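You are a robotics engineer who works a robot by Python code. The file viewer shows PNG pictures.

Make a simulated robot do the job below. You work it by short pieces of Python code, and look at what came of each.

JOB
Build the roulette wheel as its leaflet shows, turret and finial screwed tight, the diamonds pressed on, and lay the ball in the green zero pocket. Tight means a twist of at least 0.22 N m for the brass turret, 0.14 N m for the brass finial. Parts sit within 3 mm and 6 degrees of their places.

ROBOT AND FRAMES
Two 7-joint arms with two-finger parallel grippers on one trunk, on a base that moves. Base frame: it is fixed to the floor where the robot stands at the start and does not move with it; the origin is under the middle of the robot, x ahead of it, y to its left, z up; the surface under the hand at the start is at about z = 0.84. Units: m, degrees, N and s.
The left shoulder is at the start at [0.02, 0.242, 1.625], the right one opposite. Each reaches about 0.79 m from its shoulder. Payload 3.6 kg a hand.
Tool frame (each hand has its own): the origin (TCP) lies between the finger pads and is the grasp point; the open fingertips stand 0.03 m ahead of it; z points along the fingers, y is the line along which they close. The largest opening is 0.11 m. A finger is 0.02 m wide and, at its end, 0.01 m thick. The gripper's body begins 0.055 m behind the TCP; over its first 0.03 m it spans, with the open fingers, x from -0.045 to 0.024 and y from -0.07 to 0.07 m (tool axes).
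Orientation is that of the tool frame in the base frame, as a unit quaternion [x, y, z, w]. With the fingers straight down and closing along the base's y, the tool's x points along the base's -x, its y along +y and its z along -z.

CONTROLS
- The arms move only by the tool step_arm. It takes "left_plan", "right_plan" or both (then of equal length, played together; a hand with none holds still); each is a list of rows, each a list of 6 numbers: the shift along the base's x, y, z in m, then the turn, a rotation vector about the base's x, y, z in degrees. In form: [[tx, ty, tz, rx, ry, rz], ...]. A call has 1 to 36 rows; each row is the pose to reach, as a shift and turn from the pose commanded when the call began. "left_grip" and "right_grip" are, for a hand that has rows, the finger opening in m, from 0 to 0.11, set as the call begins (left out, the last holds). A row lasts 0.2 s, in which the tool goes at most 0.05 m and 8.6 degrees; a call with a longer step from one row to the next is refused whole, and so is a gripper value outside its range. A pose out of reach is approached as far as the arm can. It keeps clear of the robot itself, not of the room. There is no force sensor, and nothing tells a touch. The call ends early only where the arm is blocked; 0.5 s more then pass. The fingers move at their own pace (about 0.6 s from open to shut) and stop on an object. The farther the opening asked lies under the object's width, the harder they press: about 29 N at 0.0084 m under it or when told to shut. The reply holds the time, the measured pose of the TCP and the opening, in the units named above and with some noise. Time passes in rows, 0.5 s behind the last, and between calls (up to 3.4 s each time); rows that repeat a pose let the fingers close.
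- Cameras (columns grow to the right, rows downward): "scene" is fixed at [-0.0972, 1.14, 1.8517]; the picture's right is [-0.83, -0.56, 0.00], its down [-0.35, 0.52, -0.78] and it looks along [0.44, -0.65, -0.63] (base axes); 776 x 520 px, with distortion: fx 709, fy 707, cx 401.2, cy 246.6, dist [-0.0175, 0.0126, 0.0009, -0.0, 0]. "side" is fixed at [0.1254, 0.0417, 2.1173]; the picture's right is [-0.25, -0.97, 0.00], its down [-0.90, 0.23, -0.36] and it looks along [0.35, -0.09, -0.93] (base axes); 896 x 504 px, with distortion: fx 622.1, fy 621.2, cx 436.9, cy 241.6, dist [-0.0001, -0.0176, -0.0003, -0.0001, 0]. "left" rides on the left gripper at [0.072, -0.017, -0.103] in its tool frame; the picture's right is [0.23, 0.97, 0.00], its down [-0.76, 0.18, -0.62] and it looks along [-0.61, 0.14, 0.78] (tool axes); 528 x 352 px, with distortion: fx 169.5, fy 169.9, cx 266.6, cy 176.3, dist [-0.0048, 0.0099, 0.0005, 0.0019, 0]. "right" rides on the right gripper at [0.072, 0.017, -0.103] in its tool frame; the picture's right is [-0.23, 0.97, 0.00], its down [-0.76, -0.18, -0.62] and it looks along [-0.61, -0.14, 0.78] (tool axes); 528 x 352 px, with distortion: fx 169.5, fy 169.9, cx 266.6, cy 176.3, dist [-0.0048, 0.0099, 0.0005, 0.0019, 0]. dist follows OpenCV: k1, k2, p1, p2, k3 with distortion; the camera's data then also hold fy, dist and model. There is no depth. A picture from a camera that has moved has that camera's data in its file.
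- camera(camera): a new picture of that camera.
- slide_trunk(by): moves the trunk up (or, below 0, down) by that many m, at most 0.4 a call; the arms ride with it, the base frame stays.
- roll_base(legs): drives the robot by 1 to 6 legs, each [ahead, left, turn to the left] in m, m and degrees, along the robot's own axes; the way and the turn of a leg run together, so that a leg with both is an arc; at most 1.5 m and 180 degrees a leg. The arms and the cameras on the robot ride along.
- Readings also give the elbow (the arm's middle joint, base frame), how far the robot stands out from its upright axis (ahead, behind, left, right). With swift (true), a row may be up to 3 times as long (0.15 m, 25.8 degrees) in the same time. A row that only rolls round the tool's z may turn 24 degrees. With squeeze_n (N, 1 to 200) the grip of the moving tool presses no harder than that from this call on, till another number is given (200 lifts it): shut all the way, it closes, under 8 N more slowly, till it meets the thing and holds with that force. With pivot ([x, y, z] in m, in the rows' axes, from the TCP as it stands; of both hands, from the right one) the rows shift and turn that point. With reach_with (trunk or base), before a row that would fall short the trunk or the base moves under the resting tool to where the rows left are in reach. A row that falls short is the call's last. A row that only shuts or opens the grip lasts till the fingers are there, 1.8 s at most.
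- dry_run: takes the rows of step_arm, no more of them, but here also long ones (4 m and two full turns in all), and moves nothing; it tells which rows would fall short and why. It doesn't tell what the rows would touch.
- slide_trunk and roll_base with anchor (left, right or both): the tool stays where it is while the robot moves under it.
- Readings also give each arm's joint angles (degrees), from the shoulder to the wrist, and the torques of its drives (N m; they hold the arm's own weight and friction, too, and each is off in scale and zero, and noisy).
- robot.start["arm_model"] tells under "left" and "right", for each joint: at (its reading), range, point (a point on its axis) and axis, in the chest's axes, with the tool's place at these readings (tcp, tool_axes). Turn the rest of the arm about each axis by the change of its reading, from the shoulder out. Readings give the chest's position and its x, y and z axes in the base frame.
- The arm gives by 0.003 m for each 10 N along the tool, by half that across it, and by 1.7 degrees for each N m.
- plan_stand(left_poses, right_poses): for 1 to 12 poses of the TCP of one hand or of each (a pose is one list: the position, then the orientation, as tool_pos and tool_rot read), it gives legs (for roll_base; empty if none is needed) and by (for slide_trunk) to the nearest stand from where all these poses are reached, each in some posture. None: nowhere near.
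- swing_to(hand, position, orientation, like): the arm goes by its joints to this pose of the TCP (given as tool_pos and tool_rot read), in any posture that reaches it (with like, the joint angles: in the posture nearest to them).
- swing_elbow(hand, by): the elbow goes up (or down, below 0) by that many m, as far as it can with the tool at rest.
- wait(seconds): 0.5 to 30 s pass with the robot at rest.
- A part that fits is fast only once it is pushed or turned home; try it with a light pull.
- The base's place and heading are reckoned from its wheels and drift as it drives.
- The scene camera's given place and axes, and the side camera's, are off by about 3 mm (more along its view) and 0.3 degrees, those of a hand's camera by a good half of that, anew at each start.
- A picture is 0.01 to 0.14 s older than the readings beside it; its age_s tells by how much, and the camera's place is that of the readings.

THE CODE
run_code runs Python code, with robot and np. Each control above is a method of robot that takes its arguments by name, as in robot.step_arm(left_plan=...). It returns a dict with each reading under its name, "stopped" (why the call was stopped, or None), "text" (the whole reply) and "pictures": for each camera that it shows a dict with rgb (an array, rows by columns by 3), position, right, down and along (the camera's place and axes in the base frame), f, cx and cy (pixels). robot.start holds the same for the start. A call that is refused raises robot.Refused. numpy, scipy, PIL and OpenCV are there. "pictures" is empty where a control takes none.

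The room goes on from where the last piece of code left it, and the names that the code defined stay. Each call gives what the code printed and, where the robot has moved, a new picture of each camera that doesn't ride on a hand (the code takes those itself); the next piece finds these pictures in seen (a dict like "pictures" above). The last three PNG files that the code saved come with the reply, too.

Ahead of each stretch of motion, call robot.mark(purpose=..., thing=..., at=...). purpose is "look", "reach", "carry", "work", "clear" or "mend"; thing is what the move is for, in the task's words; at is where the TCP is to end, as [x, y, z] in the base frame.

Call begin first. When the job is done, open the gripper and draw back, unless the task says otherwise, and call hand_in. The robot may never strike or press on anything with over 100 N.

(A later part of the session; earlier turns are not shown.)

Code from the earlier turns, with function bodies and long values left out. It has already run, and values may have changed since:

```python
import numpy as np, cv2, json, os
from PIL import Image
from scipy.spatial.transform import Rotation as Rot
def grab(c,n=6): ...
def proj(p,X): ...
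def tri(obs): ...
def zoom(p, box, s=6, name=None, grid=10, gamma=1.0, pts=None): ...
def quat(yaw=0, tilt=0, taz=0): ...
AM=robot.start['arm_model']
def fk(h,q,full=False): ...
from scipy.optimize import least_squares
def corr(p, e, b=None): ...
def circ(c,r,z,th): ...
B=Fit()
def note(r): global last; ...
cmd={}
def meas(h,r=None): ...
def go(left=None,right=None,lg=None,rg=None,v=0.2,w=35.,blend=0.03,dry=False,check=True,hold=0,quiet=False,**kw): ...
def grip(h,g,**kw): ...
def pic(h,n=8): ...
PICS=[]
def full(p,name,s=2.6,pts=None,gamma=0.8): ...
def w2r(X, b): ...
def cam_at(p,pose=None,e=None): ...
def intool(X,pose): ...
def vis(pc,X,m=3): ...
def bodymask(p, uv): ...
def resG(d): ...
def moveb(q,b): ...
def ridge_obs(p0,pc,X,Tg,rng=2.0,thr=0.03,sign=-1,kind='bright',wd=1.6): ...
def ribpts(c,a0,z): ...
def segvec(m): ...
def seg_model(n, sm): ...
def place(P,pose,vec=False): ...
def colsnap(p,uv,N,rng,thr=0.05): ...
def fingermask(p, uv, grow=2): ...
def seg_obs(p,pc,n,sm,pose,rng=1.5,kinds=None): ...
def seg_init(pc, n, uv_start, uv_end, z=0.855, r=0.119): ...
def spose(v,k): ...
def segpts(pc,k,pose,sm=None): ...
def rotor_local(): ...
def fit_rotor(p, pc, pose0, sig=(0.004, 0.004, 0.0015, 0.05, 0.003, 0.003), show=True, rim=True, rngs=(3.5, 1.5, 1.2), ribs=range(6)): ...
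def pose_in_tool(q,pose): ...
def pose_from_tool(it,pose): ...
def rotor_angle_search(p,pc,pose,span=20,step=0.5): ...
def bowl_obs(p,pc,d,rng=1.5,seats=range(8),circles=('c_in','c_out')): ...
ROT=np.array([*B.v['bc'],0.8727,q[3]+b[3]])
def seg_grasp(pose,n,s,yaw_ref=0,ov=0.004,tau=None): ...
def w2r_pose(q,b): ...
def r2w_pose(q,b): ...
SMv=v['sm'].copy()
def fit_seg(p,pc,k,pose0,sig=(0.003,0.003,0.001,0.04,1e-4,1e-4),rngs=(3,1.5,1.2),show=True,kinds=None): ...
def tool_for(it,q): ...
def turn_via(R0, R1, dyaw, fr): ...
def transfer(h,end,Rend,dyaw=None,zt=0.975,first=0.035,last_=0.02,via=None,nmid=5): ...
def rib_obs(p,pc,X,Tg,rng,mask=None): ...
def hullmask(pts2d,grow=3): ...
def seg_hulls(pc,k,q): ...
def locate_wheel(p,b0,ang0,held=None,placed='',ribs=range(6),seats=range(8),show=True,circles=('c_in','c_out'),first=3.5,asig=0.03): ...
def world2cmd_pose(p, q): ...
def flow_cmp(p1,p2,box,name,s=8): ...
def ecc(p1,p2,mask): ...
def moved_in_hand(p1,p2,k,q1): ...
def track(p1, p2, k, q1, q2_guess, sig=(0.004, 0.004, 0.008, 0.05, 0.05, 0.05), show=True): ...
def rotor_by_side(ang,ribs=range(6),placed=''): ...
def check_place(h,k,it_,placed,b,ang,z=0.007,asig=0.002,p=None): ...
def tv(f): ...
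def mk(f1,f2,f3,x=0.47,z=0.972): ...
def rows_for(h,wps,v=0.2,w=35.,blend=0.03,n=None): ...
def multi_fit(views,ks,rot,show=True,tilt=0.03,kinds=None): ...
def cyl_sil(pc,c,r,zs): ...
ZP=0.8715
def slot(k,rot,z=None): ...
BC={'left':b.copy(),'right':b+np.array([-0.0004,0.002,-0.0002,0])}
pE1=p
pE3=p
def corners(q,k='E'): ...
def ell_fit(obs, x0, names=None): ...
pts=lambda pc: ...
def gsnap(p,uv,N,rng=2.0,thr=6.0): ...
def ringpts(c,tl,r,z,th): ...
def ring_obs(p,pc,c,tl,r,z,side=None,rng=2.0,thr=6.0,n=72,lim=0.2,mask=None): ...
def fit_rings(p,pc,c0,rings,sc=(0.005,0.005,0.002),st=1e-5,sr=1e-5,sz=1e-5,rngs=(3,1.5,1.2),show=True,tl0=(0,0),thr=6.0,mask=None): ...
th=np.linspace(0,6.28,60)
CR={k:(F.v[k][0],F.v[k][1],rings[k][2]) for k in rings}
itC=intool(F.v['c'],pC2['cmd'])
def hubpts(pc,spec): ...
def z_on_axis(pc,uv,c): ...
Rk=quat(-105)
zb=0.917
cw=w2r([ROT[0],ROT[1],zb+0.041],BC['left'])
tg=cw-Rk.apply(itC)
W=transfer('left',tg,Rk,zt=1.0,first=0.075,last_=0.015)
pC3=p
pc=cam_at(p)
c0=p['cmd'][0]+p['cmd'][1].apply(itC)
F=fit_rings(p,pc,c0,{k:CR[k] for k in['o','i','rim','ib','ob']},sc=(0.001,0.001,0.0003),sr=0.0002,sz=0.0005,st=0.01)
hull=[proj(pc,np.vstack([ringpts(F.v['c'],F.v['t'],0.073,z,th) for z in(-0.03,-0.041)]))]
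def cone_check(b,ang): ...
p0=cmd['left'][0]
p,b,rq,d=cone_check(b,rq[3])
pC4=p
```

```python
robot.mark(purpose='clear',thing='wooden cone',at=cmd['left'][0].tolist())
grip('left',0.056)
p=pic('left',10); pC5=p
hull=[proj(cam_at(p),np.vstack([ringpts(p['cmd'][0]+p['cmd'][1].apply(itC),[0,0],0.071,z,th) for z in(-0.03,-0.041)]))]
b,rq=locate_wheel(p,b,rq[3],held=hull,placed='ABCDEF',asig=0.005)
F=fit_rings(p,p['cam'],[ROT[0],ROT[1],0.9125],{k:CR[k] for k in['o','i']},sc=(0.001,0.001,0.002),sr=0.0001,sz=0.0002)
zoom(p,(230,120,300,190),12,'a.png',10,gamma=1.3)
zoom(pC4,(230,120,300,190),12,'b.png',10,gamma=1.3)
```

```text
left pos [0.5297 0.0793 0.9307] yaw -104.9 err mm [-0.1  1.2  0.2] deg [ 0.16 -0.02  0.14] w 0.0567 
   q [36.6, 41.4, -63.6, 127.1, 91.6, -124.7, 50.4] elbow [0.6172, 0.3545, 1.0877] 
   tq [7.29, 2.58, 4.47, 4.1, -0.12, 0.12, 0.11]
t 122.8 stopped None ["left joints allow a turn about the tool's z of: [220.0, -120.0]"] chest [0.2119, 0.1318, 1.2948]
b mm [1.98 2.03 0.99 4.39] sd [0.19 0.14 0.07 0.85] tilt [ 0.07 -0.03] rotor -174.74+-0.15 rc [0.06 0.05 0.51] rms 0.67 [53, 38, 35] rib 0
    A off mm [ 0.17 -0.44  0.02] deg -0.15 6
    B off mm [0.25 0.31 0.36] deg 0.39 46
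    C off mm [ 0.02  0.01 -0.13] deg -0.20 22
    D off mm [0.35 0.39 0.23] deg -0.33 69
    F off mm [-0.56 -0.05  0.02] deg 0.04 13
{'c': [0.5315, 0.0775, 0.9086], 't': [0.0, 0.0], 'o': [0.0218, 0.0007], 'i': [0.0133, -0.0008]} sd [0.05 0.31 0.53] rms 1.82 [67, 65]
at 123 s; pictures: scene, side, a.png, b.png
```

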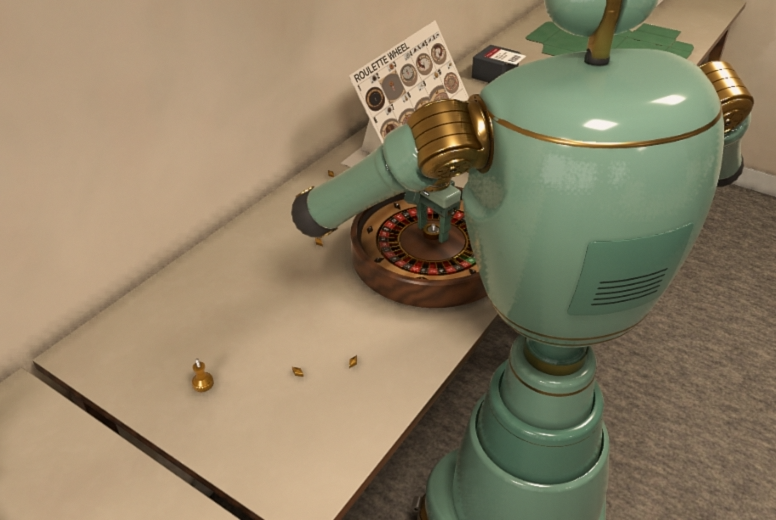

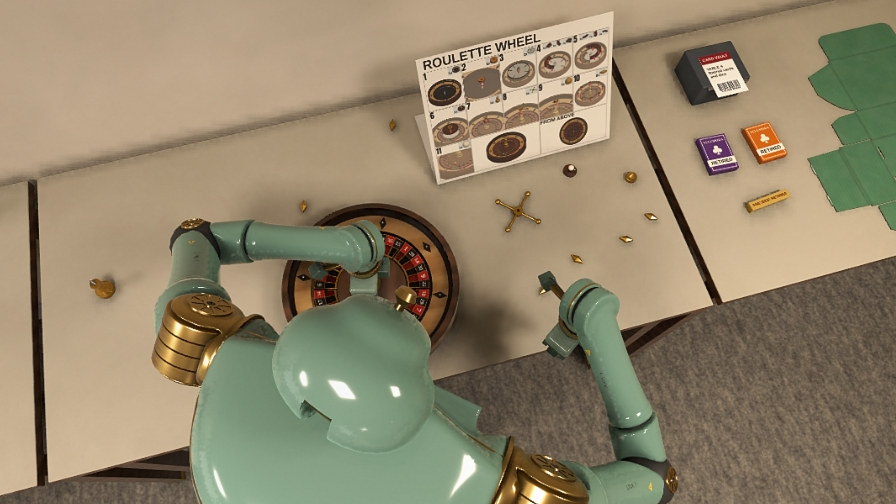

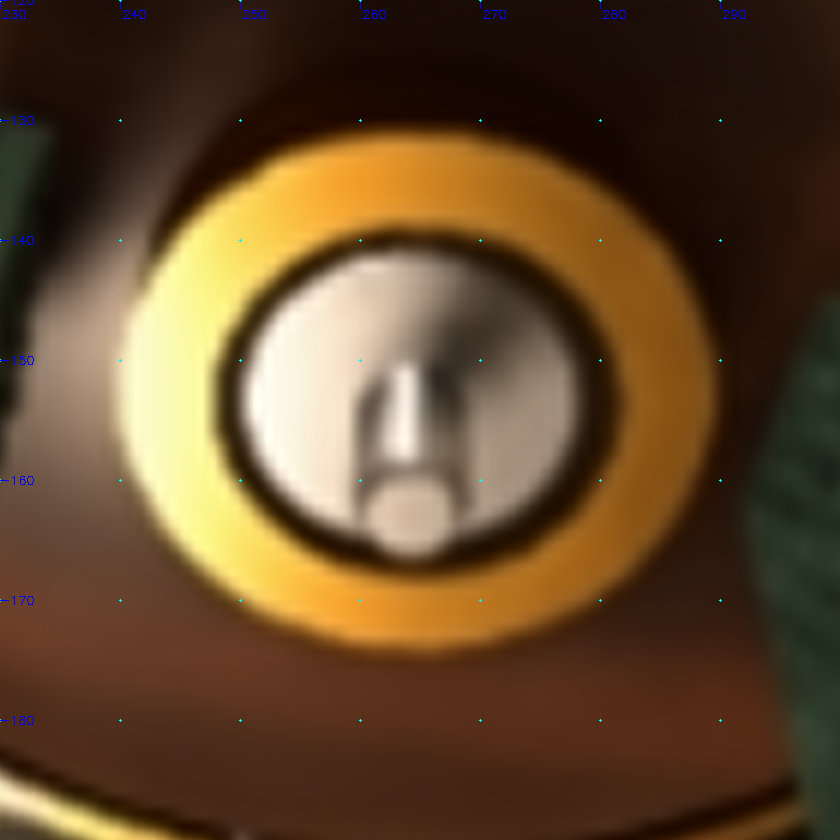

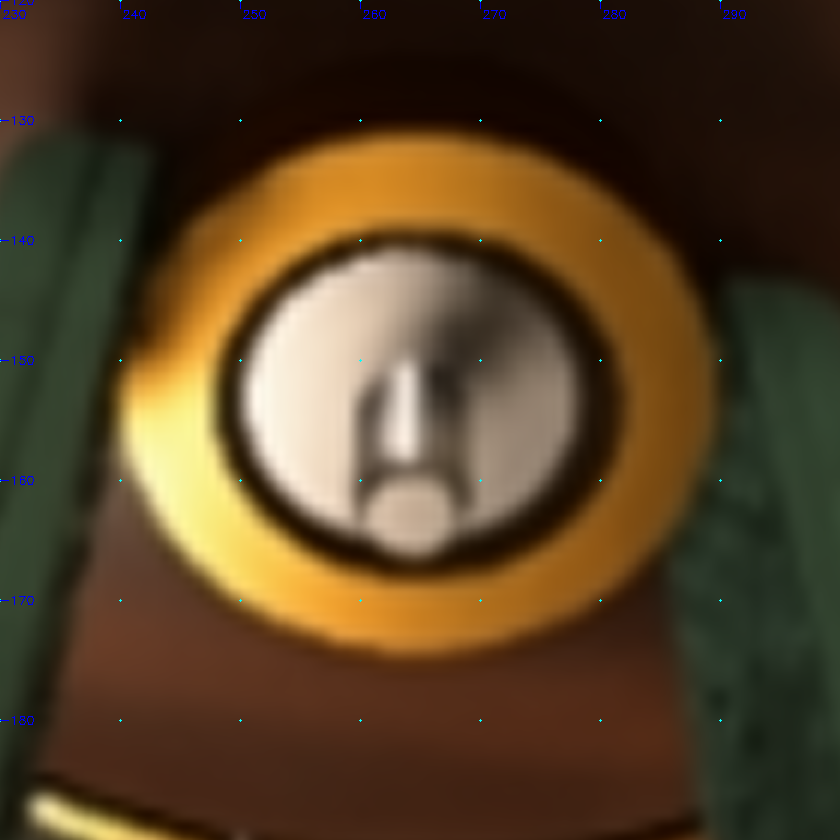

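```python
ps=grab('side',10); psc=grab('scene',10); pcs=corr(ps,B.v['side']); pcc=corr(psc,B.v['scene'])
Image.fromarray(np.hstack([zoom(ps,(82,268,124,310),16,grid=5,gamma=0.8),zoom(psc,(182,354,224,396),16,grid=5,gamma=0.8)])).save('a.png')
zoom(ps,(425,70,615,185),7,'b.png',0,gamma=1.0)
cands=[]
for i,p in enumerate(PICS):
    pc=cam_at(p); X=np.array([[0.681,0.632,0.87]]); 
    uv=proj(pc,X)[0]; d=np.linalg.norm(X[0]-pc['position'])
    if vis(pc,X,8)[0] and bodymask(p,uv[None])[0]: cands.append((round(float(d),3),i,p['name'],uv.round(0).tolist(),p['t']))
cands.sort(); print(cands[:12])
ims=[]
for d,i,nm,uv,t in cands[:6]:
    ims.append(zoom(PICS[i],(uv[0]-40,uv[1]-35,uv[0]+40,uv[1]+35),6,grid=10,gamma=0.7))
while len(ims)<6: ims.append(ims[0]*0)
Image.fromarray(np.vstack([np.hstack(ims[:3]),np.hstack(ims[3:6])])).save('c.png')
```

```text
[(0.275, 10, 'left', [427.0, 121.0], 36.3), (0.562, 38, 'right', [89.0, 229.0], 77.6), (0.562, 40, 'right', [89.0, 229.0], 78.5), (0.562, 42, 'right', [89.0, 229.0], 79.1), (0.562, 43, 'right', [89.0, 229.0], 80.2), (0.565, 36, 'right', [89.0, 225.0], 76.2), (0.635, 7, 'left', [511.0, 246.0], 29.8), (0.639, 13, 'left', [505.0, 247.0], 44.2), (0.651, 6, 'left', [490.0, 223.0], 28.2), (0.897, 18, 'right', [516.0, 258.0], 52.0)]
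at 123 s; pictures: a.png, b.png, c.png
```

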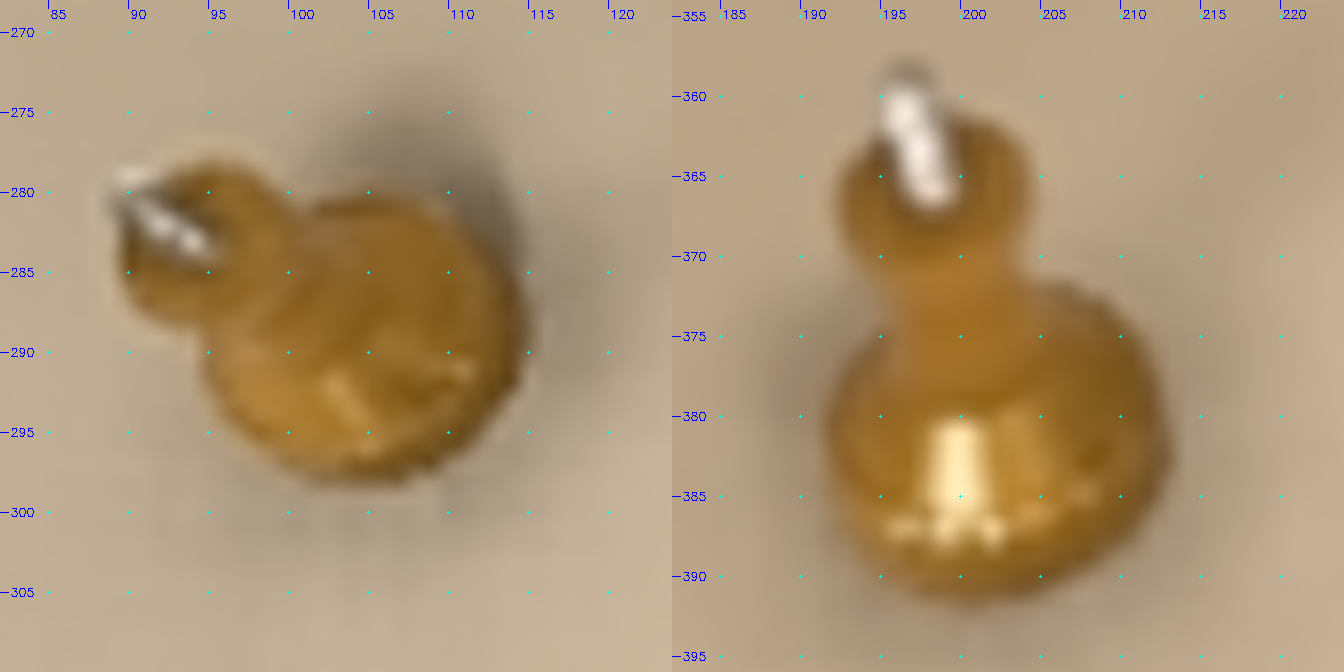

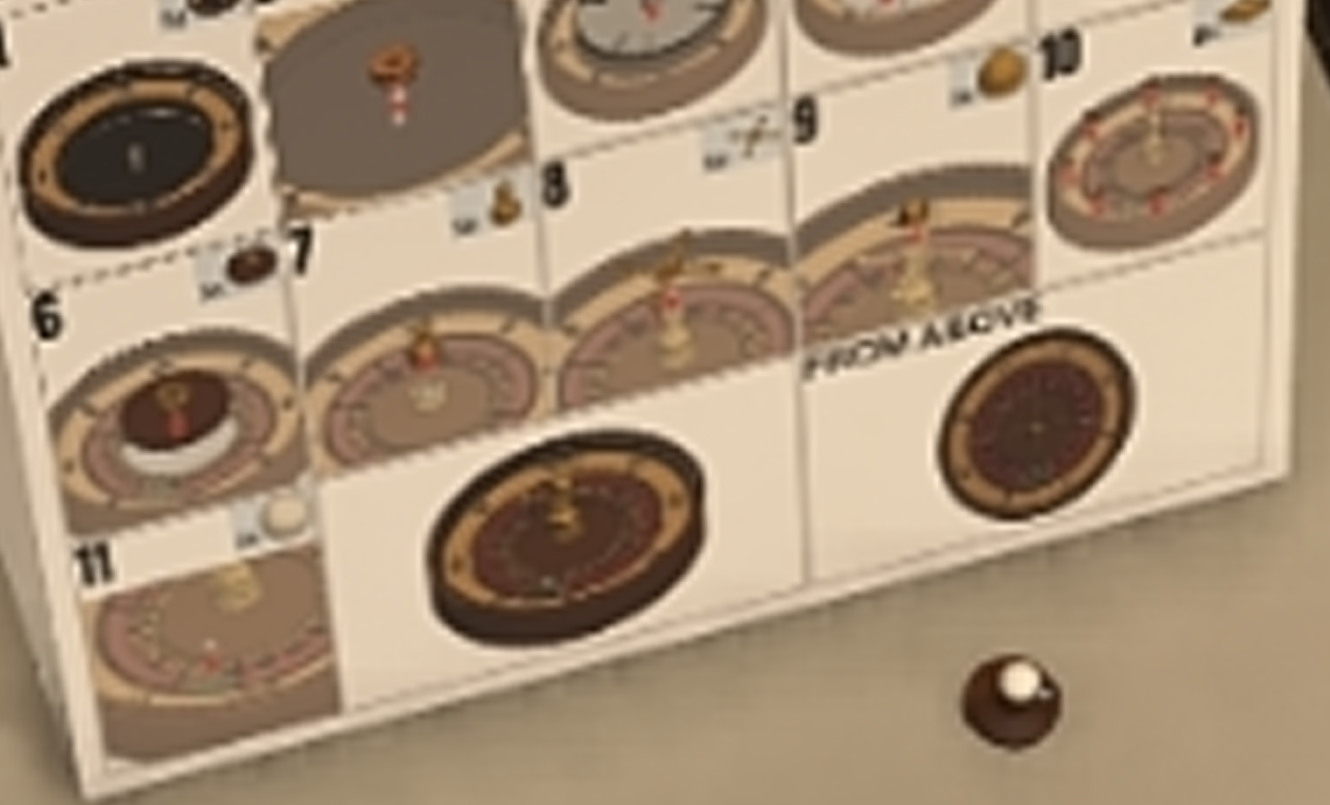

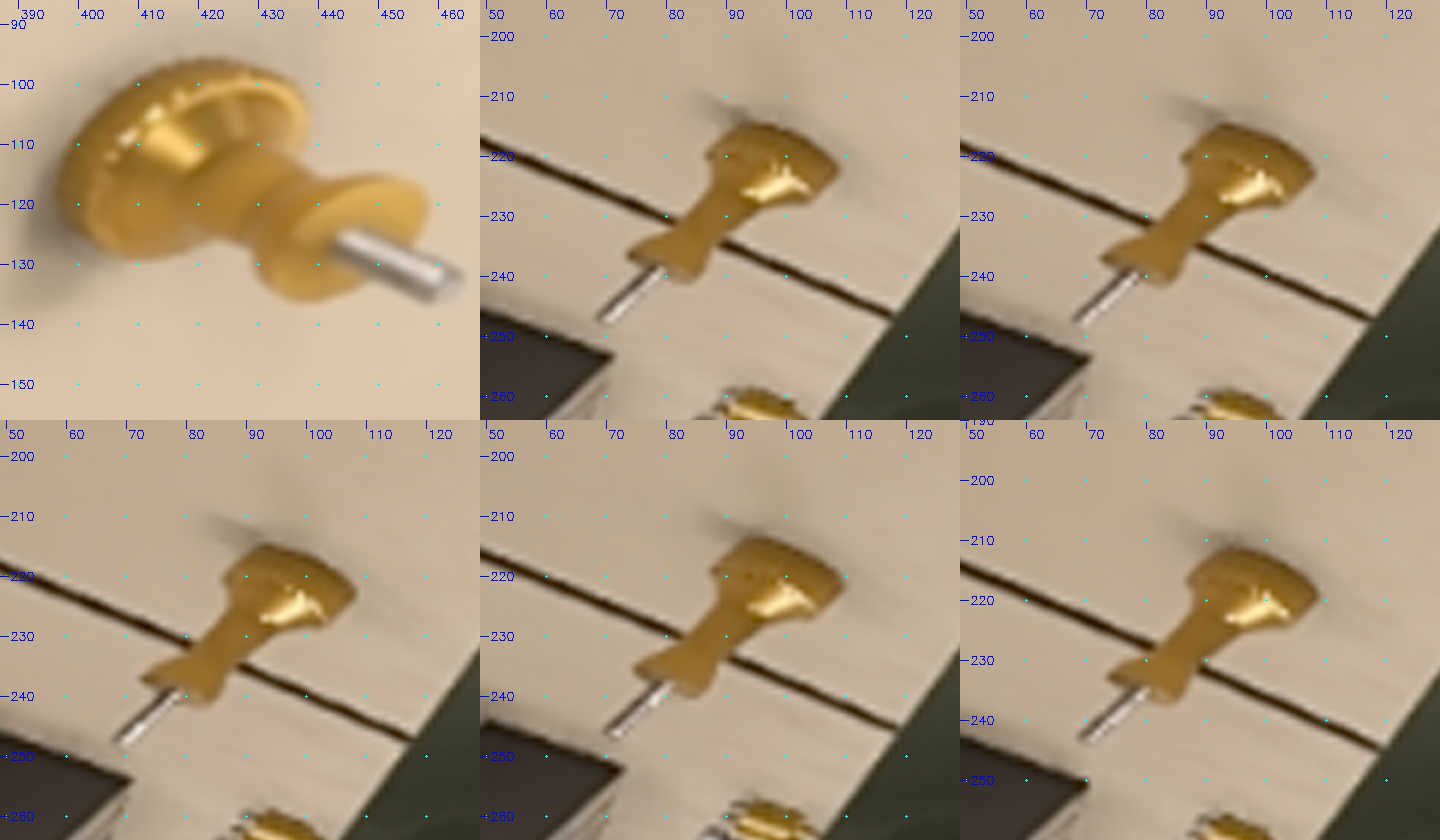

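```python
p10=PICS[10]; p38=PICS[38]
bM=np.array([0.0018,-0.0015,0.0005,-0.003])
print('b' in p10, p10.get('b'), p38.get('b'), B.v.keys())
c10=p10.get('cam',moveb(cam_at(p10),bM)); c38=p38.get('cam',moveb(cam_at(p38),bM))
print(tri([(pcs,(89.6,280.2)),(pcc,(196.6,359.3))]), tri([(pcs,(89.6,280.2)),(pcc,(196.6,359.3)),(c10,(461,134))]))
print(tri([(pcs,(94.7,283.2)),(pcc,(198.3,366.3))]), tri([(pcs,(94.7,283.2)),(pcc,(198.3,366.3)),(c10,(444.5,126.3))]))
TU=np.array([0.681,0.632])
def turpts(pc,c,z0=0.8395,spec=[(0.02,0),(0.02,0.010),(0.0115,0.0485),(0.003,0.0485),(0.003,0.0675)],n=40): return np.vstack([proj(pc,circ(c,r,z0+z,np.linspace(0,6.28,n if r>0.005 else 10))) for r,z in spec])
Image.fromarray(np.vstack([np.hstack([zoom(ps,(82,268,124,310),14,grid=5,gamma=0.8,pts=turpts(pcs,TU)),zoom(psc,(182,354,224,396),14,grid=5,gamma=0.8,pts=turpts(pcc,TU))]),
 np.hstack([zoom(p10,(388,75,472,159),7,pts=turpts(c10,TU)),zoom(p38,(65,208,107,250),14,pts=turpts(c38,TU))])])).save('a.png')
```

```text
False None [ 0.00227914 -0.00140949  0.00130785  0.00489491] dict_keys(['scene', 'side', 'left', 'right', 'ball', 'cb1', 'cb2', 'cb3', 'cb4', 'd1', 'd2', 'd3', 'd4', 'd5', 'd6', 'd7', 'bc', 'seat', 'c_in', 'c_out', 'c_bot', 'c_top', 'pad', 'rh', 'bT', 'bM', 'eb', 'n0', 'n1', 'n2', 'n3', 'n4', 'n5', 'n6', 'n7', 'n8', 'n9', 'n10', 'n11', 'n12'])
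(array([0.68214681, 0.6316865 , 0.90748968]), [array([0.25, 0.34]), array([-0.41, -0.24])]) (array([0.68202536, 0.63186643, 0.90821371]), [array([-0.02,  0.31]), array([-0.51, -0.42]), array([-0.43, -0.64])])
(array([0.68226306, 0.63147557, 0.88828002]), [array([0.08, 0.11]), array([-0.13, -0.07])]) (array([0.68196377, 0.63174355, 0.88933186]), [array([-0.31,  0.12]), array([-0.23, -0.3 ]), array([-0.62, -0.63])])
at 123 s; pictures: a.png
```

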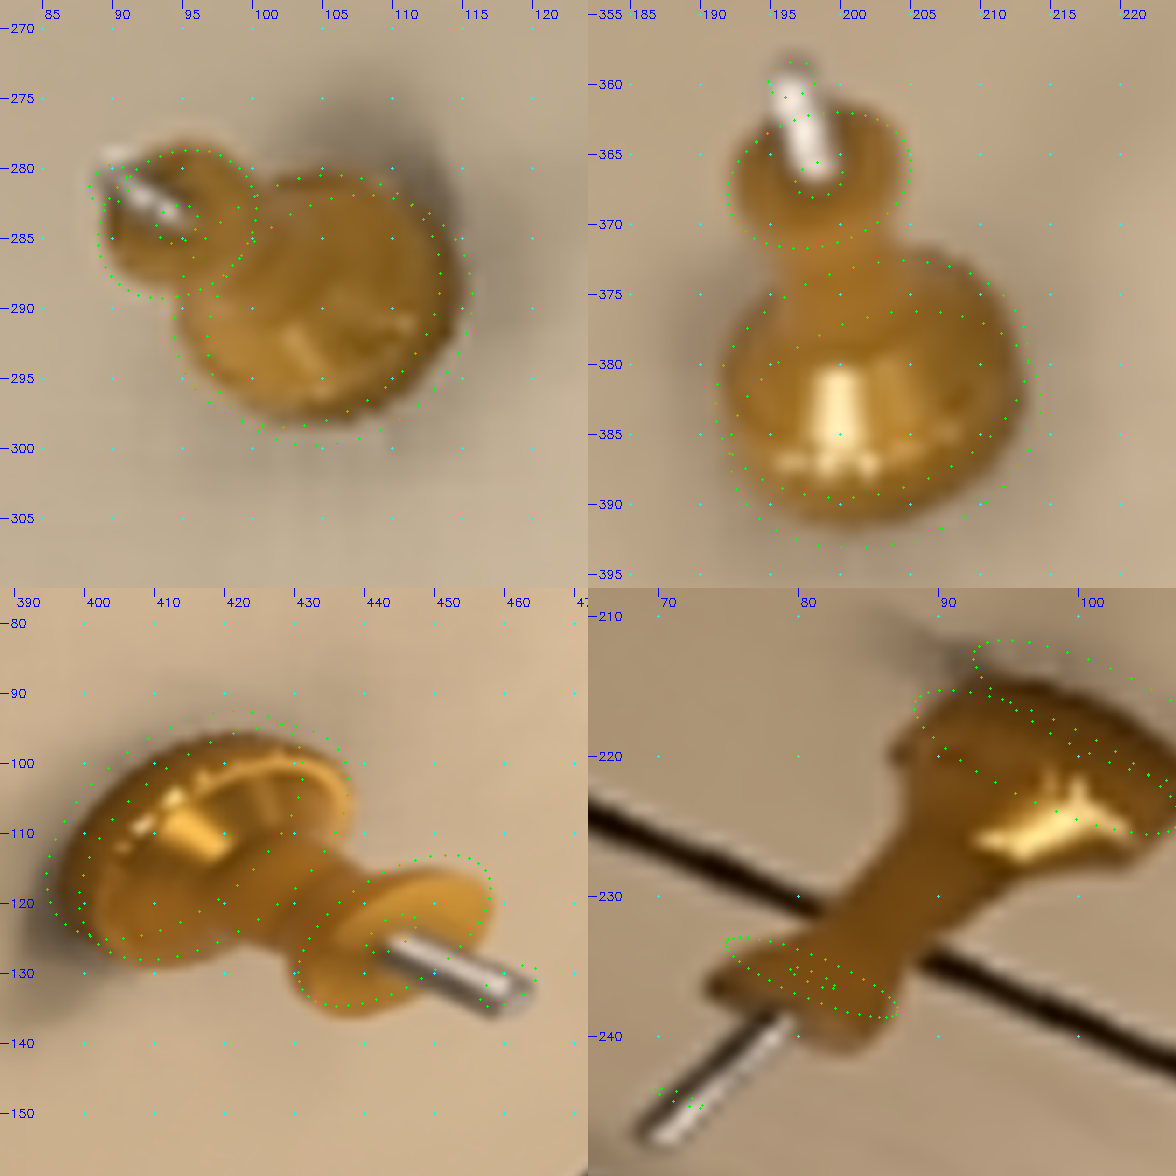

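```python
BC['left']=np.array([0.0020,0.0017,0.0,0.0044]); BC['right']=BC['left']+np.array([-0.0004,0.002,-0.0002,0])
TU=np.array([0.682,0.6317])
gt=w2r([TU[0],TU[1],0.8395+0.0022+0.03],BC['left']); Rt0=quat(0)
Wl=transfer('left',gt+[0,0,0.035],Rt0,zt=0.985,first=0.035,last_=0.03)
go(left=Wl,v=0.25,w=40,dry=True)
def hold_pose(az,lean=30,r=0.107,up=0.0):
    R=quat(az+180,lean,az+180); er=np.array([np.cos(np.radians(az)),np.sin(np.radians(az)),0])
    zc=ZP+0.0005+SMv[4]+(r-SMv[1])/(SMv[2]-SMv[1])*(SMv[5]-SMv[4])
    Pc=np.array([ROT[0],ROT[1],zc+up])+er*r
    return Pc-R.apply([0.008,0,0.03]),R
for az in(-120,-135):
    P,R=hold_pose(az,up=0.02); print(az,P,R.as_matrix().round(2))
    Wr=transfer('right',w2r(P,BC['right']),R,dyaw=(az+180)-213,zt=0.99,last_=0.02)
    go(right=Wr,v=0.25,w=40,dry=True)
```

```text
dry: 17 left hand would fall short: row 5, 6, 7, 8 (row 5: joint 4 at its end (1 is at the shoulder); short by 0.035 m and 6.0 degrees; another posture of the arm reaches the last pose; with reach_with the robot looks for a place from which the rows are in reach)
-120 [ 0.47380253 -0.0200551   0.93564047] [[-0.43 -0.87  0.25]
 [-0.75  0.5   0.43]
 [-0.5   0.   -0.87]]
dry: 22 right hand would fall short: row 7, 8, 9, 10, 11, 12, 13, 14, 15, 19, 21 (row 7: joint 5, 6 at its end (1 is at the shoulder); short by 0.016 m and 8.0 degrees; another posture of the arm reaches the last pose; with reach_with the robot looks for a place from which the rows are in reach)
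-135 [ 0.44997038 -0.00176805  0.93564047] [[-0.61 -0.71  0.35]
 [-0.61  0.71  0.35]
 [-0.5  -0.   -0.87]]
dry: 24 right hand would fall short: row 7, 8, 9, 10, 11, 12, 13, 14, 15, 21, 23 (row 7: joint 5, 6 at its end (1 is at the shoulder); short by 0.012 m and 6.0 degrees; another posture of the arm reaches the last pose; with reach_with the robot looks for a place from which the rows are in reach)
at 123 s; pictures: scene, side
```

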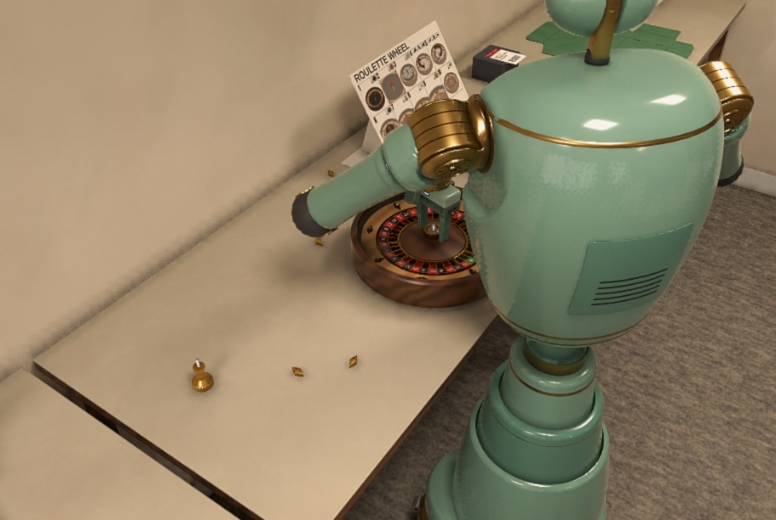

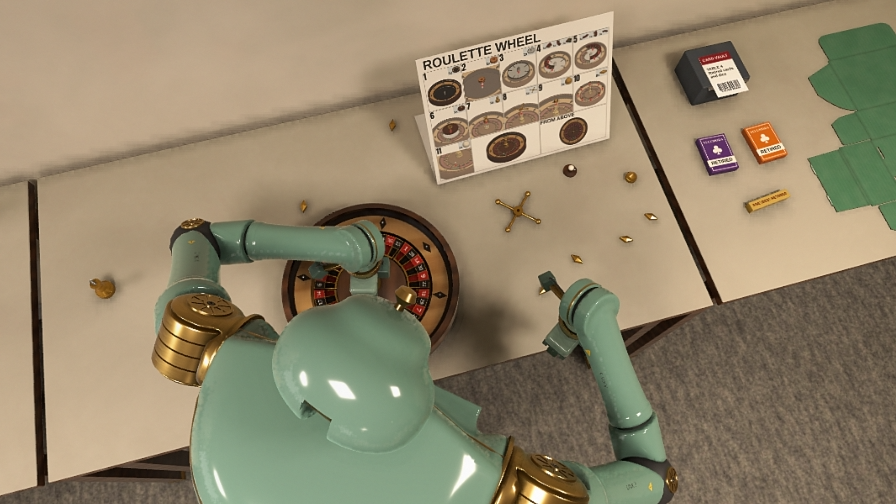

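```python
print({h:AM[h]['range'] for h in AM})
Wl=transfer('left',gt+[0,0,0.035],Rt0,zt=0.985,first=0.035,last_=0.03,via=[0.78,0.27,0.985],nmid=7)
go(left=Wl,v=0.25,w=40,dry=True)
def chestT(r=None):
    r=r or last; return np.array(r['chest position']),np.array(r['chest axes']).T
def ik(h,P,R,q0,ch=None,w0=1e-4):
    cp,cR=ch or chestT(); Pl=cR.T@(P-cp); Rl=cR.T@R.as_matrix(); rg=np.array(AM[h]['range'],float)
    def f(q):
        X,Rt=fk(h,q); return np.r_[(X-Pl)*100,Rot.from_matrix(Rt@Rl.T).as_rotvec()*20,(q-q0)*w0]
    o=least_squares(f,np.clip(q0,rg[:,0]+1e-3,rg[:,1]-1e-3),bounds=(rg[:,0],rg[:,1])); X,Rt,pts,axs=fk(h,o.x,True)
    return o.x,np.abs(o.fun[:6]).max(),cp+pts@cR.T
qr=np.array(last['right_joint angles']); print(ik('right',*meas('right'),qr))
rng=np.random.default_rng(0)
for az in(-120,):
    P,R=hold_pose(az,up=0.0); S=[]
    for t in range(60):
        rg=np.array(AM['right']['range'],float); q0=qr+rng.normal(0,50,7) if t else qr
        q,e,pts=ik('right',P,R,q0)
        if e<0.05: S.append((np.abs(q-qr).sum().round(0),q.round(0),pts[3].round(2)))
    S.sort(key=lambda s:s[0])
    for s in S[:25]: print(s)
```

```text
{'left': [[-66.0, 170.0], [-23.0, 147.0], [-147.0, 147.0], [2.0, 144.0], [-164.0, 164.0], [-164.0, 164.0], [-172.0, 172.0]], 'right': [[-66.0, 170.0], [-23.0, 147.0], [-147.0, 147.0], [2.0, 144.0], [-164.0, 164.0], [-164.0, 164.0], [-172.0, 172.0]]}
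dry: 17 every row is in reach
(array([ 25.47963517,  36.66966755, -30.5759948 , 126.22453224,
       154.7152643 , 163.94953846, -96.61518475]), np.float64(2.1154443650819027e-08), array([[ 0.11536262, -0.01380393,  1.29377331],
       [ 0.07170077, -0.06594033,  1.29377334],
       [ 0.05701093, -0.12655806,  1.22399724],
       [ 0.05069732, -0.27596875,  1.06213769],
       [ 0.14362124, -0.28092348,  1.08835702],
       [ 0.31366607, -0.24907198,  1.18010429],
       [ 0.31351325, -0.24901263,  1.12510373]]))
(np.float64(294.0), array([  9., -10., -30., 104., 158., 127.,  72.]), array([ 0.16, -0.05,  0.99]))
(np.float64(294.0), array([  9., -10., -30., 104., 157., 127.,  72.]), array([ 0.16, -0.05,  0.99]))
(np.float64(295.0), array([ 10.,  -9., -30., 104., 159., 127.,  73.]), array([ 0.16, -0.05,  0.99]))
(np.float64(297.0), array([ 10.,  -8., -31., 104., 160., 126.,  75.]), array([ 0.15, -0.06,  0.99]))
(np.float64(303.0), array([ 11.,  -7., -32., 104., 162., 124.,  77.]), array([ 0.15, -0.07,  0.99]))
(np.float64(306.0), array([  4., -20., -21., 104., 142., 133.,  56.]), array([0.17, 0.01, 1.  ]))
(np.float64(308.0), array([  3., -22., -20., 104., 140., 134.,  54.]), array([0.17, 0.01, 1.01]))
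(np.float64(308.0), array([  3., -22., -20., 104., 140., 134.,  54.]), array([0.17, 0.01, 1.01]))
(np.float64(310.0), array([  3., -23., -19., 104., 138., 134.,  52.]), array([0.17, 0.02, 1.01]))
(np.float64(310.0), array([  3., -23., -19., 104., 138., 134.,  52.]), array([0.17, 0.02, 1.01]))
(np.float64(310.0), array([  3., -23., -19., 104., 138., 134.,  52.]), array([0.17, 0.02, 1.01]))
(np.float64(310.0), array([  3., -23., -19., 104., 138., 134.,  52.]), array([0.17, 0.02, 1.01]))
(np.float64(310.0), array([  3., -23., -19., 104., 138., 134.,  52.]), array([0.17, 0.02, 1.01]))
(np.float64(310.0), array([  3., -23., -19., 104., 138., 134.,  52.]), array([0.17, 0.02, 1.01]))
(np.float64(310.0), array([  3., -23., -19., 104., 138., 134.,  52.]), array([0.17, 0.02, 1.01]))
(np.float64(310.0), array([  3., -23., -19., 104., 138., 134.,  52.]), array([0.17, 0.02, 1.01]))
(np.float64(310.0), array([  3., -23., -19., 104., 138., 134.,  52.]), array([0.17, 0.02, 1.01]))
(np.float64(310.0), array([  3., -23., -19., 104., 138., 134.,  52.]), array([0.17, 0.02, 1.01]))
(np.float64(310.0), array([  3., -23., -19., 104., 138., 134.,  52.]), array([0.17, 0.02, 1.01]))
(np.float64(310.0), array([  3., -23., -19., 104., 138., 134.,  52.]), array([0.17, 0.02, 1.01]))
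(np.float64(310.0), array([  3., -23., -19., 104., 138., 134.,  52.]), array([0.17, 0.02, 1.01]))
(np.float64(310.0), array([  3., -23., -19., 104., 138., 134.,  52.]), array([0.17, 0.02, 1.01]))
(np.float64(310.0), array([  3., -23., -19., 104., 138., 134.,  52.]), array([0.17, 0.02, 1.01]))
(np.float64(310.0), array([  3., -23., -19., 104., 138., 134.,  52.]), array([0.17, 0.02, 1.01]))
(np.float64(310.0), array([  3., -23., -19., 104., 138., 134.,  52.]), array([0.17, 0.02, 1.01]))
at 123 s; pictures: scene, side
```

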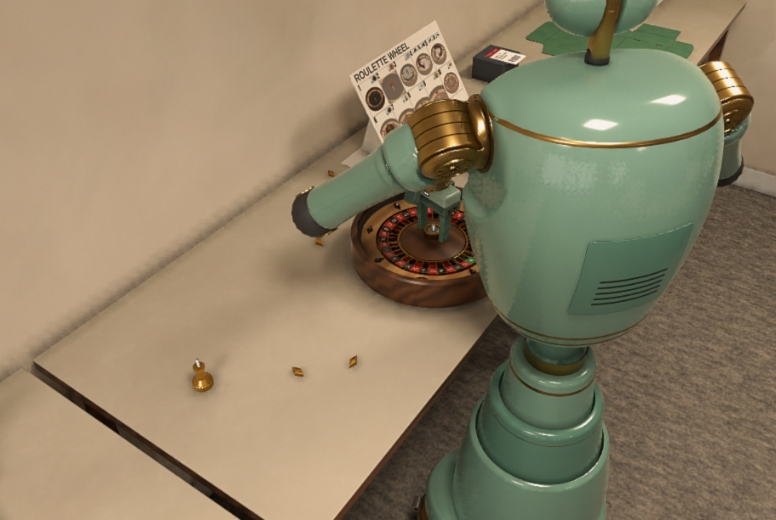

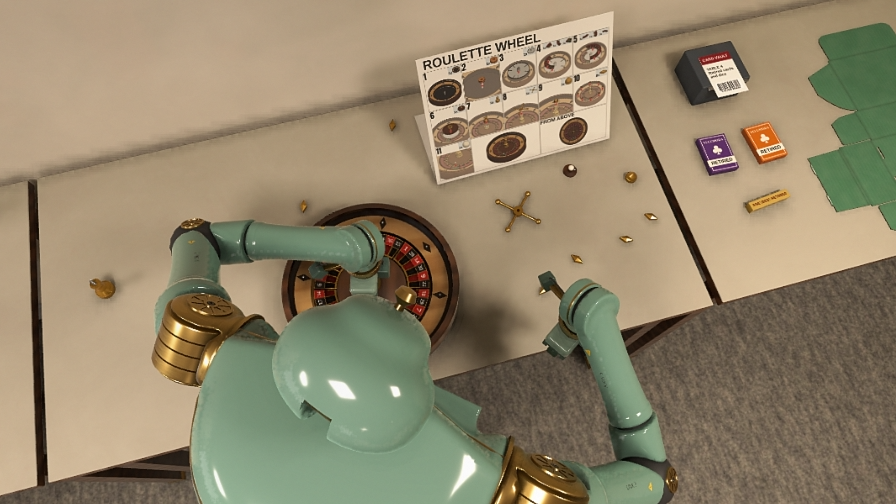

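```python
def postures(h,P,R,ch=None,n=80,seed=0):
    rng=np.random.default_rng(seed); rg=np.array(AM[h]['range'],float); S=[]
    for t in range(n):
        q0=np.array([rng.uniform(0,60),rng.uniform(20,70),rng.uniform(-70,-20),110,rng.uniform(-150,150),rng.choice([-110,110]),rng.uniform(-150,150)])
        q,e,pts=ik(h,P,R,q0,ch)
        if e<0.05: S.append((q,pts[3],np.minimum(q-rg[:,0],rg[:,1]-q).min()))
    return S
P,R=hold_pose(-120)
S=postures('right',P,R)
S.sort(key=lambda s:(np.sign(s[0][5]),s[1][2]))
for s in S[::2]: print(s[0].round(0),s[1].round(2),round(s[2]))
```

```text
[  14.   -3.  -36.  104.   72. -121.  -13.] [ 0.15 -0.09  0.99] 20
[  19.    4.  -44.  104.   75. -113.  -10.] [ 0.15 -0.13  1.  ] 27
[  21.    5.  -46.  104.   75. -111.   -9.] [ 0.15 -0.14  1.  ] 28
[  22.    7.  -48.  104.   76. -109.   -9.] [ 0.15 -0.15  1.  ] 30
[  24.    8.  -50.  104.   77. -106.   -8.] [ 0.15 -0.16  1.01] 31
[ 31.  13. -59. 104.  78. -97.  -5.] [ 0.16 -0.2   1.03] 36
[ 32.  14. -60. 104.  79. -96.  -5.] [ 0.16 -0.21  1.03] 37
[ 33.  15. -61. 104.  79. -95.  -5.] [ 0.16 -0.21  1.03] 38
[ 35.  15. -63. 104.  79. -93.  -5.] [ 0.17 -0.22  1.04] 38
[ 36.  16. -65. 104.  79. -91.  -4.] [ 0.17 -0.23  1.04] 39
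[ 38.  17. -67. 104.  80. -89.  -4.] [ 0.17 -0.23  1.05] 40
[ 47.  20. -78. 104.  81. -79.  -2.] [ 0.18 -0.26  1.08] 40
[ 12.  -6. -33. 104. 164. 124.  79.] [ 0.15 -0.07  0.99] 0
[ 12.  -6. -33. 104. 164. 124.  79.] [ 0.15 -0.07  0.99] 0
[ 12.  -6. -33. 104. 164. 124.  79.] [ 0.15 -0.07  0.99] 0
[ 12.  -6. -33. 104. 164. 124.  79.] [ 0.15 -0.07  0.99] 0
[ 11.  -6. -33. 104. 163. 124.  78.] [ 0.15 -0.07  0.99] 1
[  9. -11. -29. 104. 156. 128.  70.] [ 0.16 -0.04  0.99] 8
[  3. -23. -19. 104. 138. 134.  52.] [0.17 0.02 1.01] 0
[  29.   12.  -56.  104. -164.  100.  112.] [ 0.16 -0.19  1.02] 0
[  29.   12.  -56.  104. -164.  100.  112.] [ 0.16 -0.19  1.02] 0
[  29.   12.  -56.  104. -164.  100.  112.] [ 0.16 -0.19  1.02] 0
[  29.   12.  -56.  104. -164.  100.  112.] [ 0.16 -0.19  1.02] 0
[  30.   12.  -57.  104. -163.   99.  113.] [ 0.16 -0.2   1.02] 1
[  32.   14.  -60.  104. -160.   96.  117.] [ 0.16 -0.21  1.03] 4
[  33.   15.  -61.  104. -158.   95.  118.] [ 0.16 -0.21  1.03] 6
[  34.   15.  -63.  104. -157.   94.  119.] [ 0.16 -0.22  1.04] 7
[  37.   17.  -66.  104. -154.   90.  123.] [ 0.17 -0.23  1.04] 10
[  41.   18.  -70.  104. -150.   86.  127.] [ 0.17 -0.24  1.06] 14
[  49.   20.  -79.  104. -143.   78.  135.] [ 0.19 -0.27  1.08] 21
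[  56.   21.  -88.  104. -137.   70.  141.] [ 0.2  -0.28  1.11] 27
[  56.   21.  -88.  104. -136.   69.  142.] [ 0.2  -0.28  1.11] 28
[  98.    2. -138.  104. -112.   15. -172.] [ 0.32 -0.26  1.29] 0
[  98.    2. -138.  104. -112.   15. -172.] [ 0.32 -0.26  1.29] 0
[ 102.   -3. -144.  104. -121.    8. -153.] [ 0.33 -0.24  1.32] 3
[ 103.   -4. -145.  104. -129.    6. -143.] [ 0.33 -0.24  1.32] 2
[ 104.   -5. -146.  104. -147.    4. -123.] [ 0.34 -0.23  1.33] 1
[ 105.   -6. -147.  104. -158.    4. -111.] [ 0.34 -0.23  1.33] 0
[ 105.   -6. -147.  104. -158.    4. -112.] [ 0.34 -0.23  1.33] 0
at 123 s; pictures: none, as the robot has not moved
```

```python
robot.mark(purpose='reach',thing='brass turret',at=gt.tolist())
go(left=Wl,v=0.25,w=40)
p=pic('left',8); pT1=p; pc=cam_at(p)
full(p,'a.png',pts=turpts(moveb(pc,BC['left']),TU))
zoom(p,(225,100,305,180),12,'b.png',10,gamma=0.8)
```

```text
left pos [0.6819 0.629  0.907 ] yaw -0.0 err mm [-0.5 -0.4  0.3] deg [-0.11 -0.34  0.  ] w 0.0567 
   q [39.9, 107.7, -108.5, 84.7, 144.6, -30.9, -8.0] elbow [0.5419, 0.5709, 1.3415] 
   tq [-1.68, 13.04, 2.59, -3.08, -0.14, 0.14, 0.14]
t 126.7 stopped None ["left joints allow a turn about the tool's z of: [190.0, -190.0]"] chest [0.2123, 0.1316, 1.2953]
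at 127 s; pictures: scene, side, a.png, b.png
```

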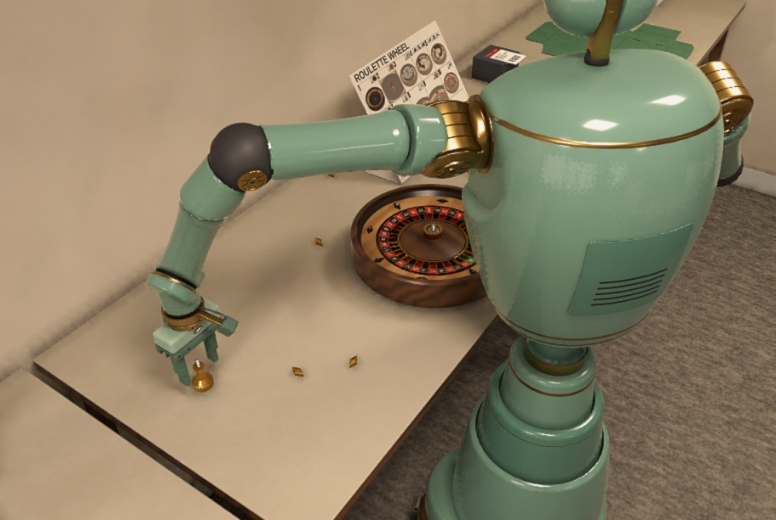

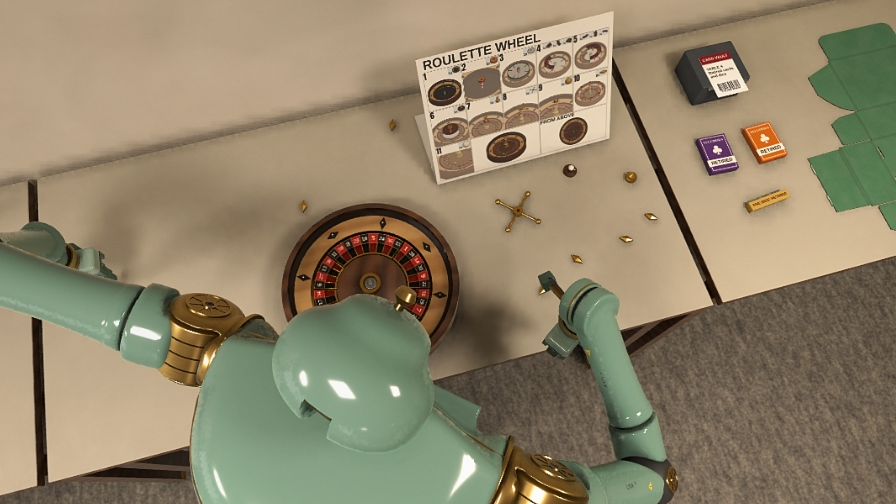

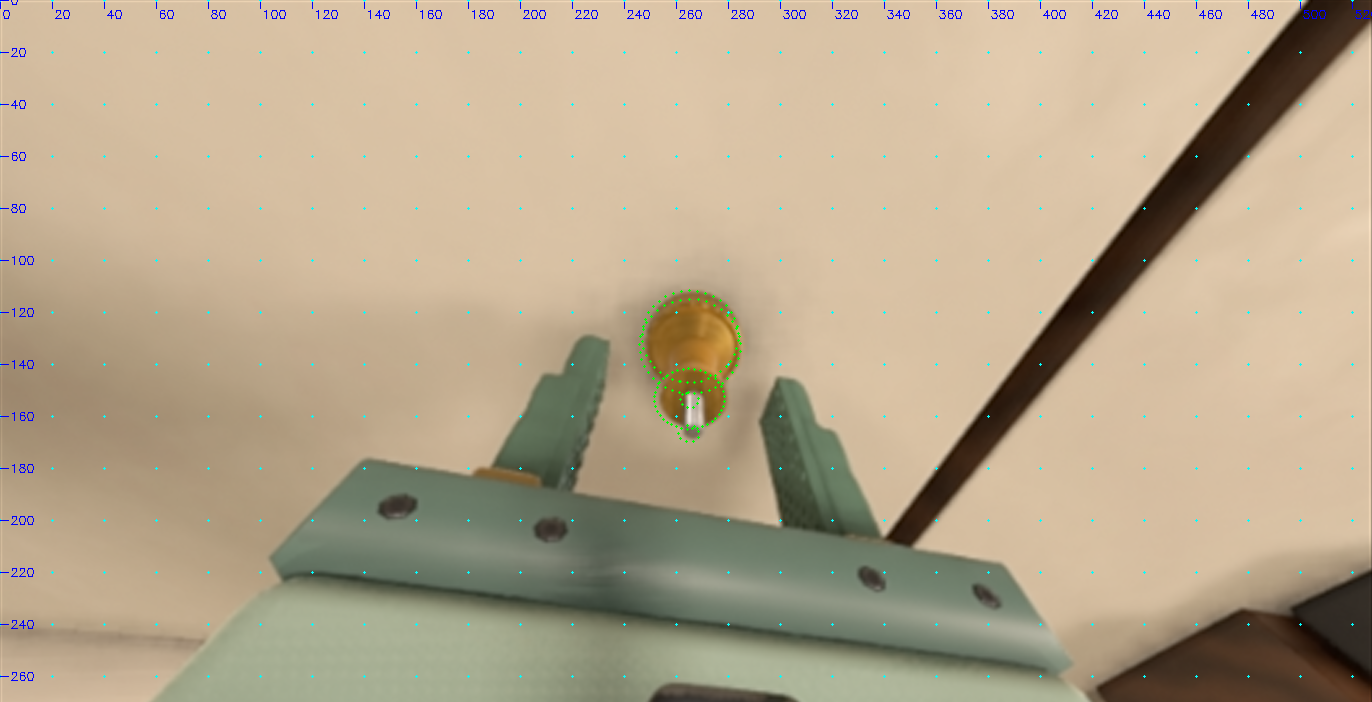

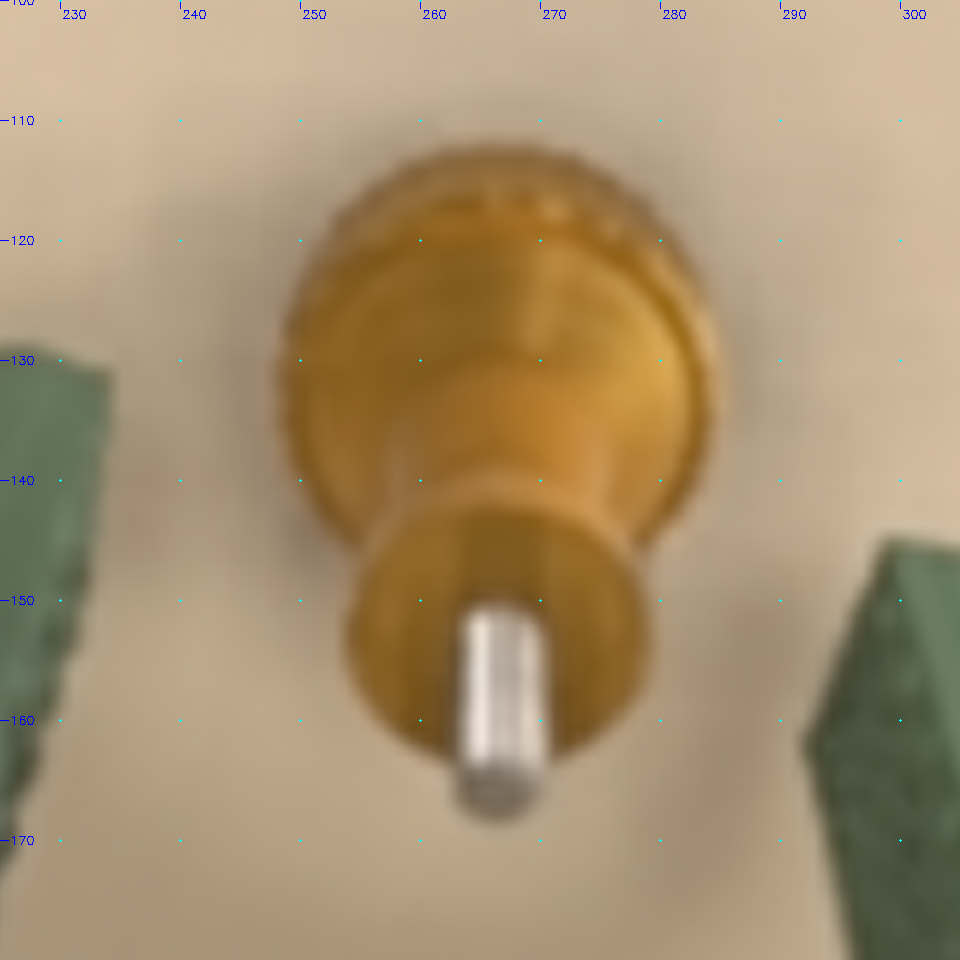

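```python
TR={'b':(0.019,0.0,'near'),'h':(0.011,0.0493,None),'s':(0.003,0.0685,None),'k':(0.019,0.012,None)}
c0=np.array([0.6824,0.6304,0.8393])
F=fit_rings(pT1,cam_at(pT1),c0,{k:TR[k] for k in['b','h','s']},sc=(0.002,0.002,0.0005),sr=0.0007,sz=0.0005,st=0.003,rngs=(2,1.2,1.0),thr=8)
zoom(pT1,(225,100,305,180),12,'b.png',10,gamma=0.8,pts=np.vstack([e[2] for e in F.E]))
print((F.v['c']-gt)*1000)
```

```text
{'c': [0.6814, 0.6306, 0.8391], 't': [0.0032, 0.0008], 'b': [0.0188, 0.0], 'h': [0.0109, 0.0495], 's': [0.0025, 0.068]} sd [0.34 0.12 0.48] rms 0.57 [26, 72, 71]
[ -0.970281     1.213161   -32.58698106]
at 127 s; pictures: b.png
```

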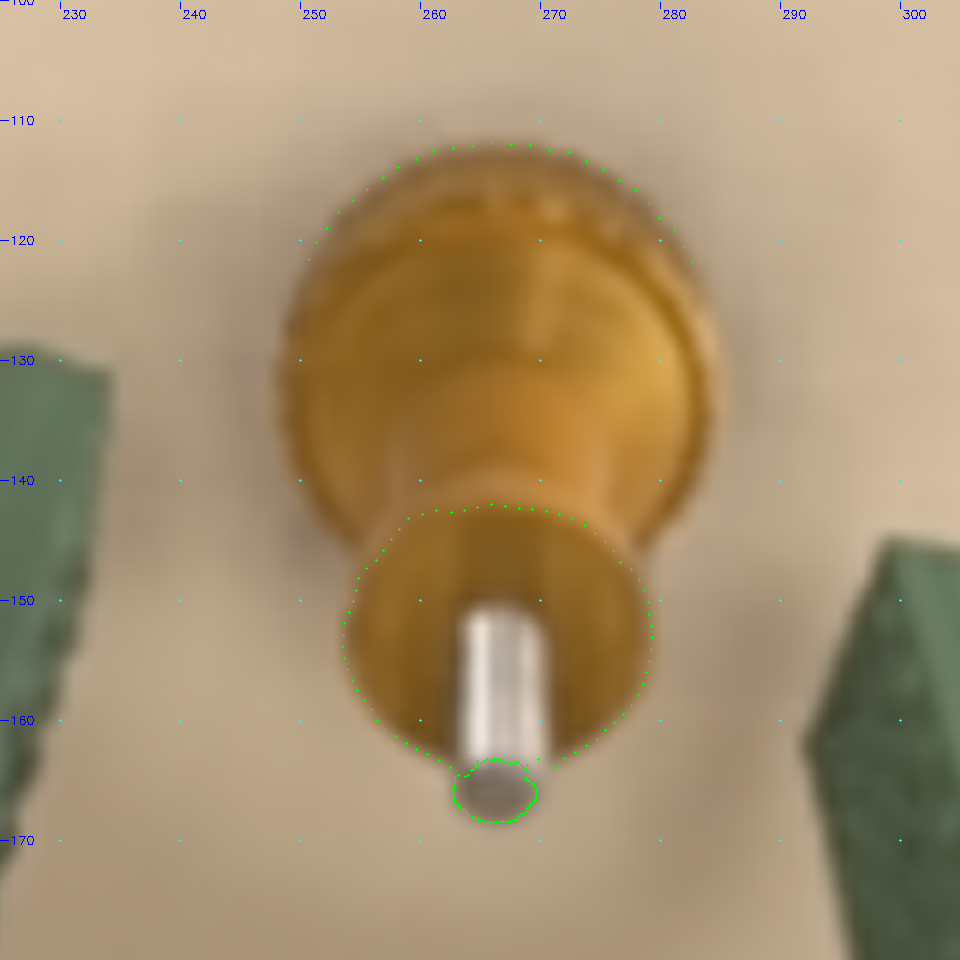

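```python
TR={k:(F.v[k][0],F.v[k][1],TR[k][2]) for k in['b','h','s']}
gt=np.array([0.6812,0.6305,0.8720])
go(left=[(gt,Rt0)],v=0.08)
grip('left',0.0,squeeze_n=200)
p=pic('left',8); pT2=p
F=fit_rings(p,cam_at(p),np.array([0.6814,0.6306,0.8393]),TR,sc=(0.002,0.002,0.001),sr=0.0003,sz=0.0004,st=0.01,rngs=(2.5,1.2,1.0),thr=8)
print('in tool',intool(F.v['c'],p['cmd'])*1000,np.degrees(F.v['t']))
zoom(p,(215,110,315,215),9,'b.png',10,gamma=0.8,pts=np.vstack([e[2] for e in F.E]))
```

```text
left pos [0.6801 0.6295 0.8697] yaw -0.0 err mm [-1.1 -1.  -2.3] deg [-0.11 -0.34  0.  ] w 0.0567 
   q [43.9, 101.9, -116.0, 79.9, 149.8, -27.5, -13.7] elbow [0.5558, 0.5659, 1.3165] 
   tq [-0.94, 11.95, 1.93, -3.18, -0.1, 0.15, 0.13]
t 127.8 stopped None ["left joints allow a turn about the tool's z of: [190.0, -190.0]"] chest [0.2125, 0.1318, 1.2953]
left pos [0.6808 0.6311 0.8721] yaw -0.0 err mm [-0.4  0.6  0.1] deg [-0.23 -0.34  0.  ] w 0.037 
   q [44.0, 101.9, -116.1, 79.8, 150.0, -27.6, -13.9] elbow [0.5558, 0.5659, 1.3165] 
   tq [-0.3, 11.18, 2.03, -3.31, 0.11, 0.07, 0.12]
t 128.3 stopped None ["left joints allow a turn about the tool's z of: [190.0, -190.0]"] chest [0.2122, 0.1318, 1.2953]
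{'c': [0.6822, 0.6306, 0.8392], 't': [0.0007, 0.0062], 'b': [0.0188, 0.0001], 'h': [0.011, 0.0494], 's': [0.0025, 0.068]} sd [0.5  0.17 0.76] rms 0.56 [22, 57, 0]
in tool [-1.03943955  0.07063837 32.83270676] [0.03865434 0.35447095]
at 128 s; pictures: scene, side, b.png
```

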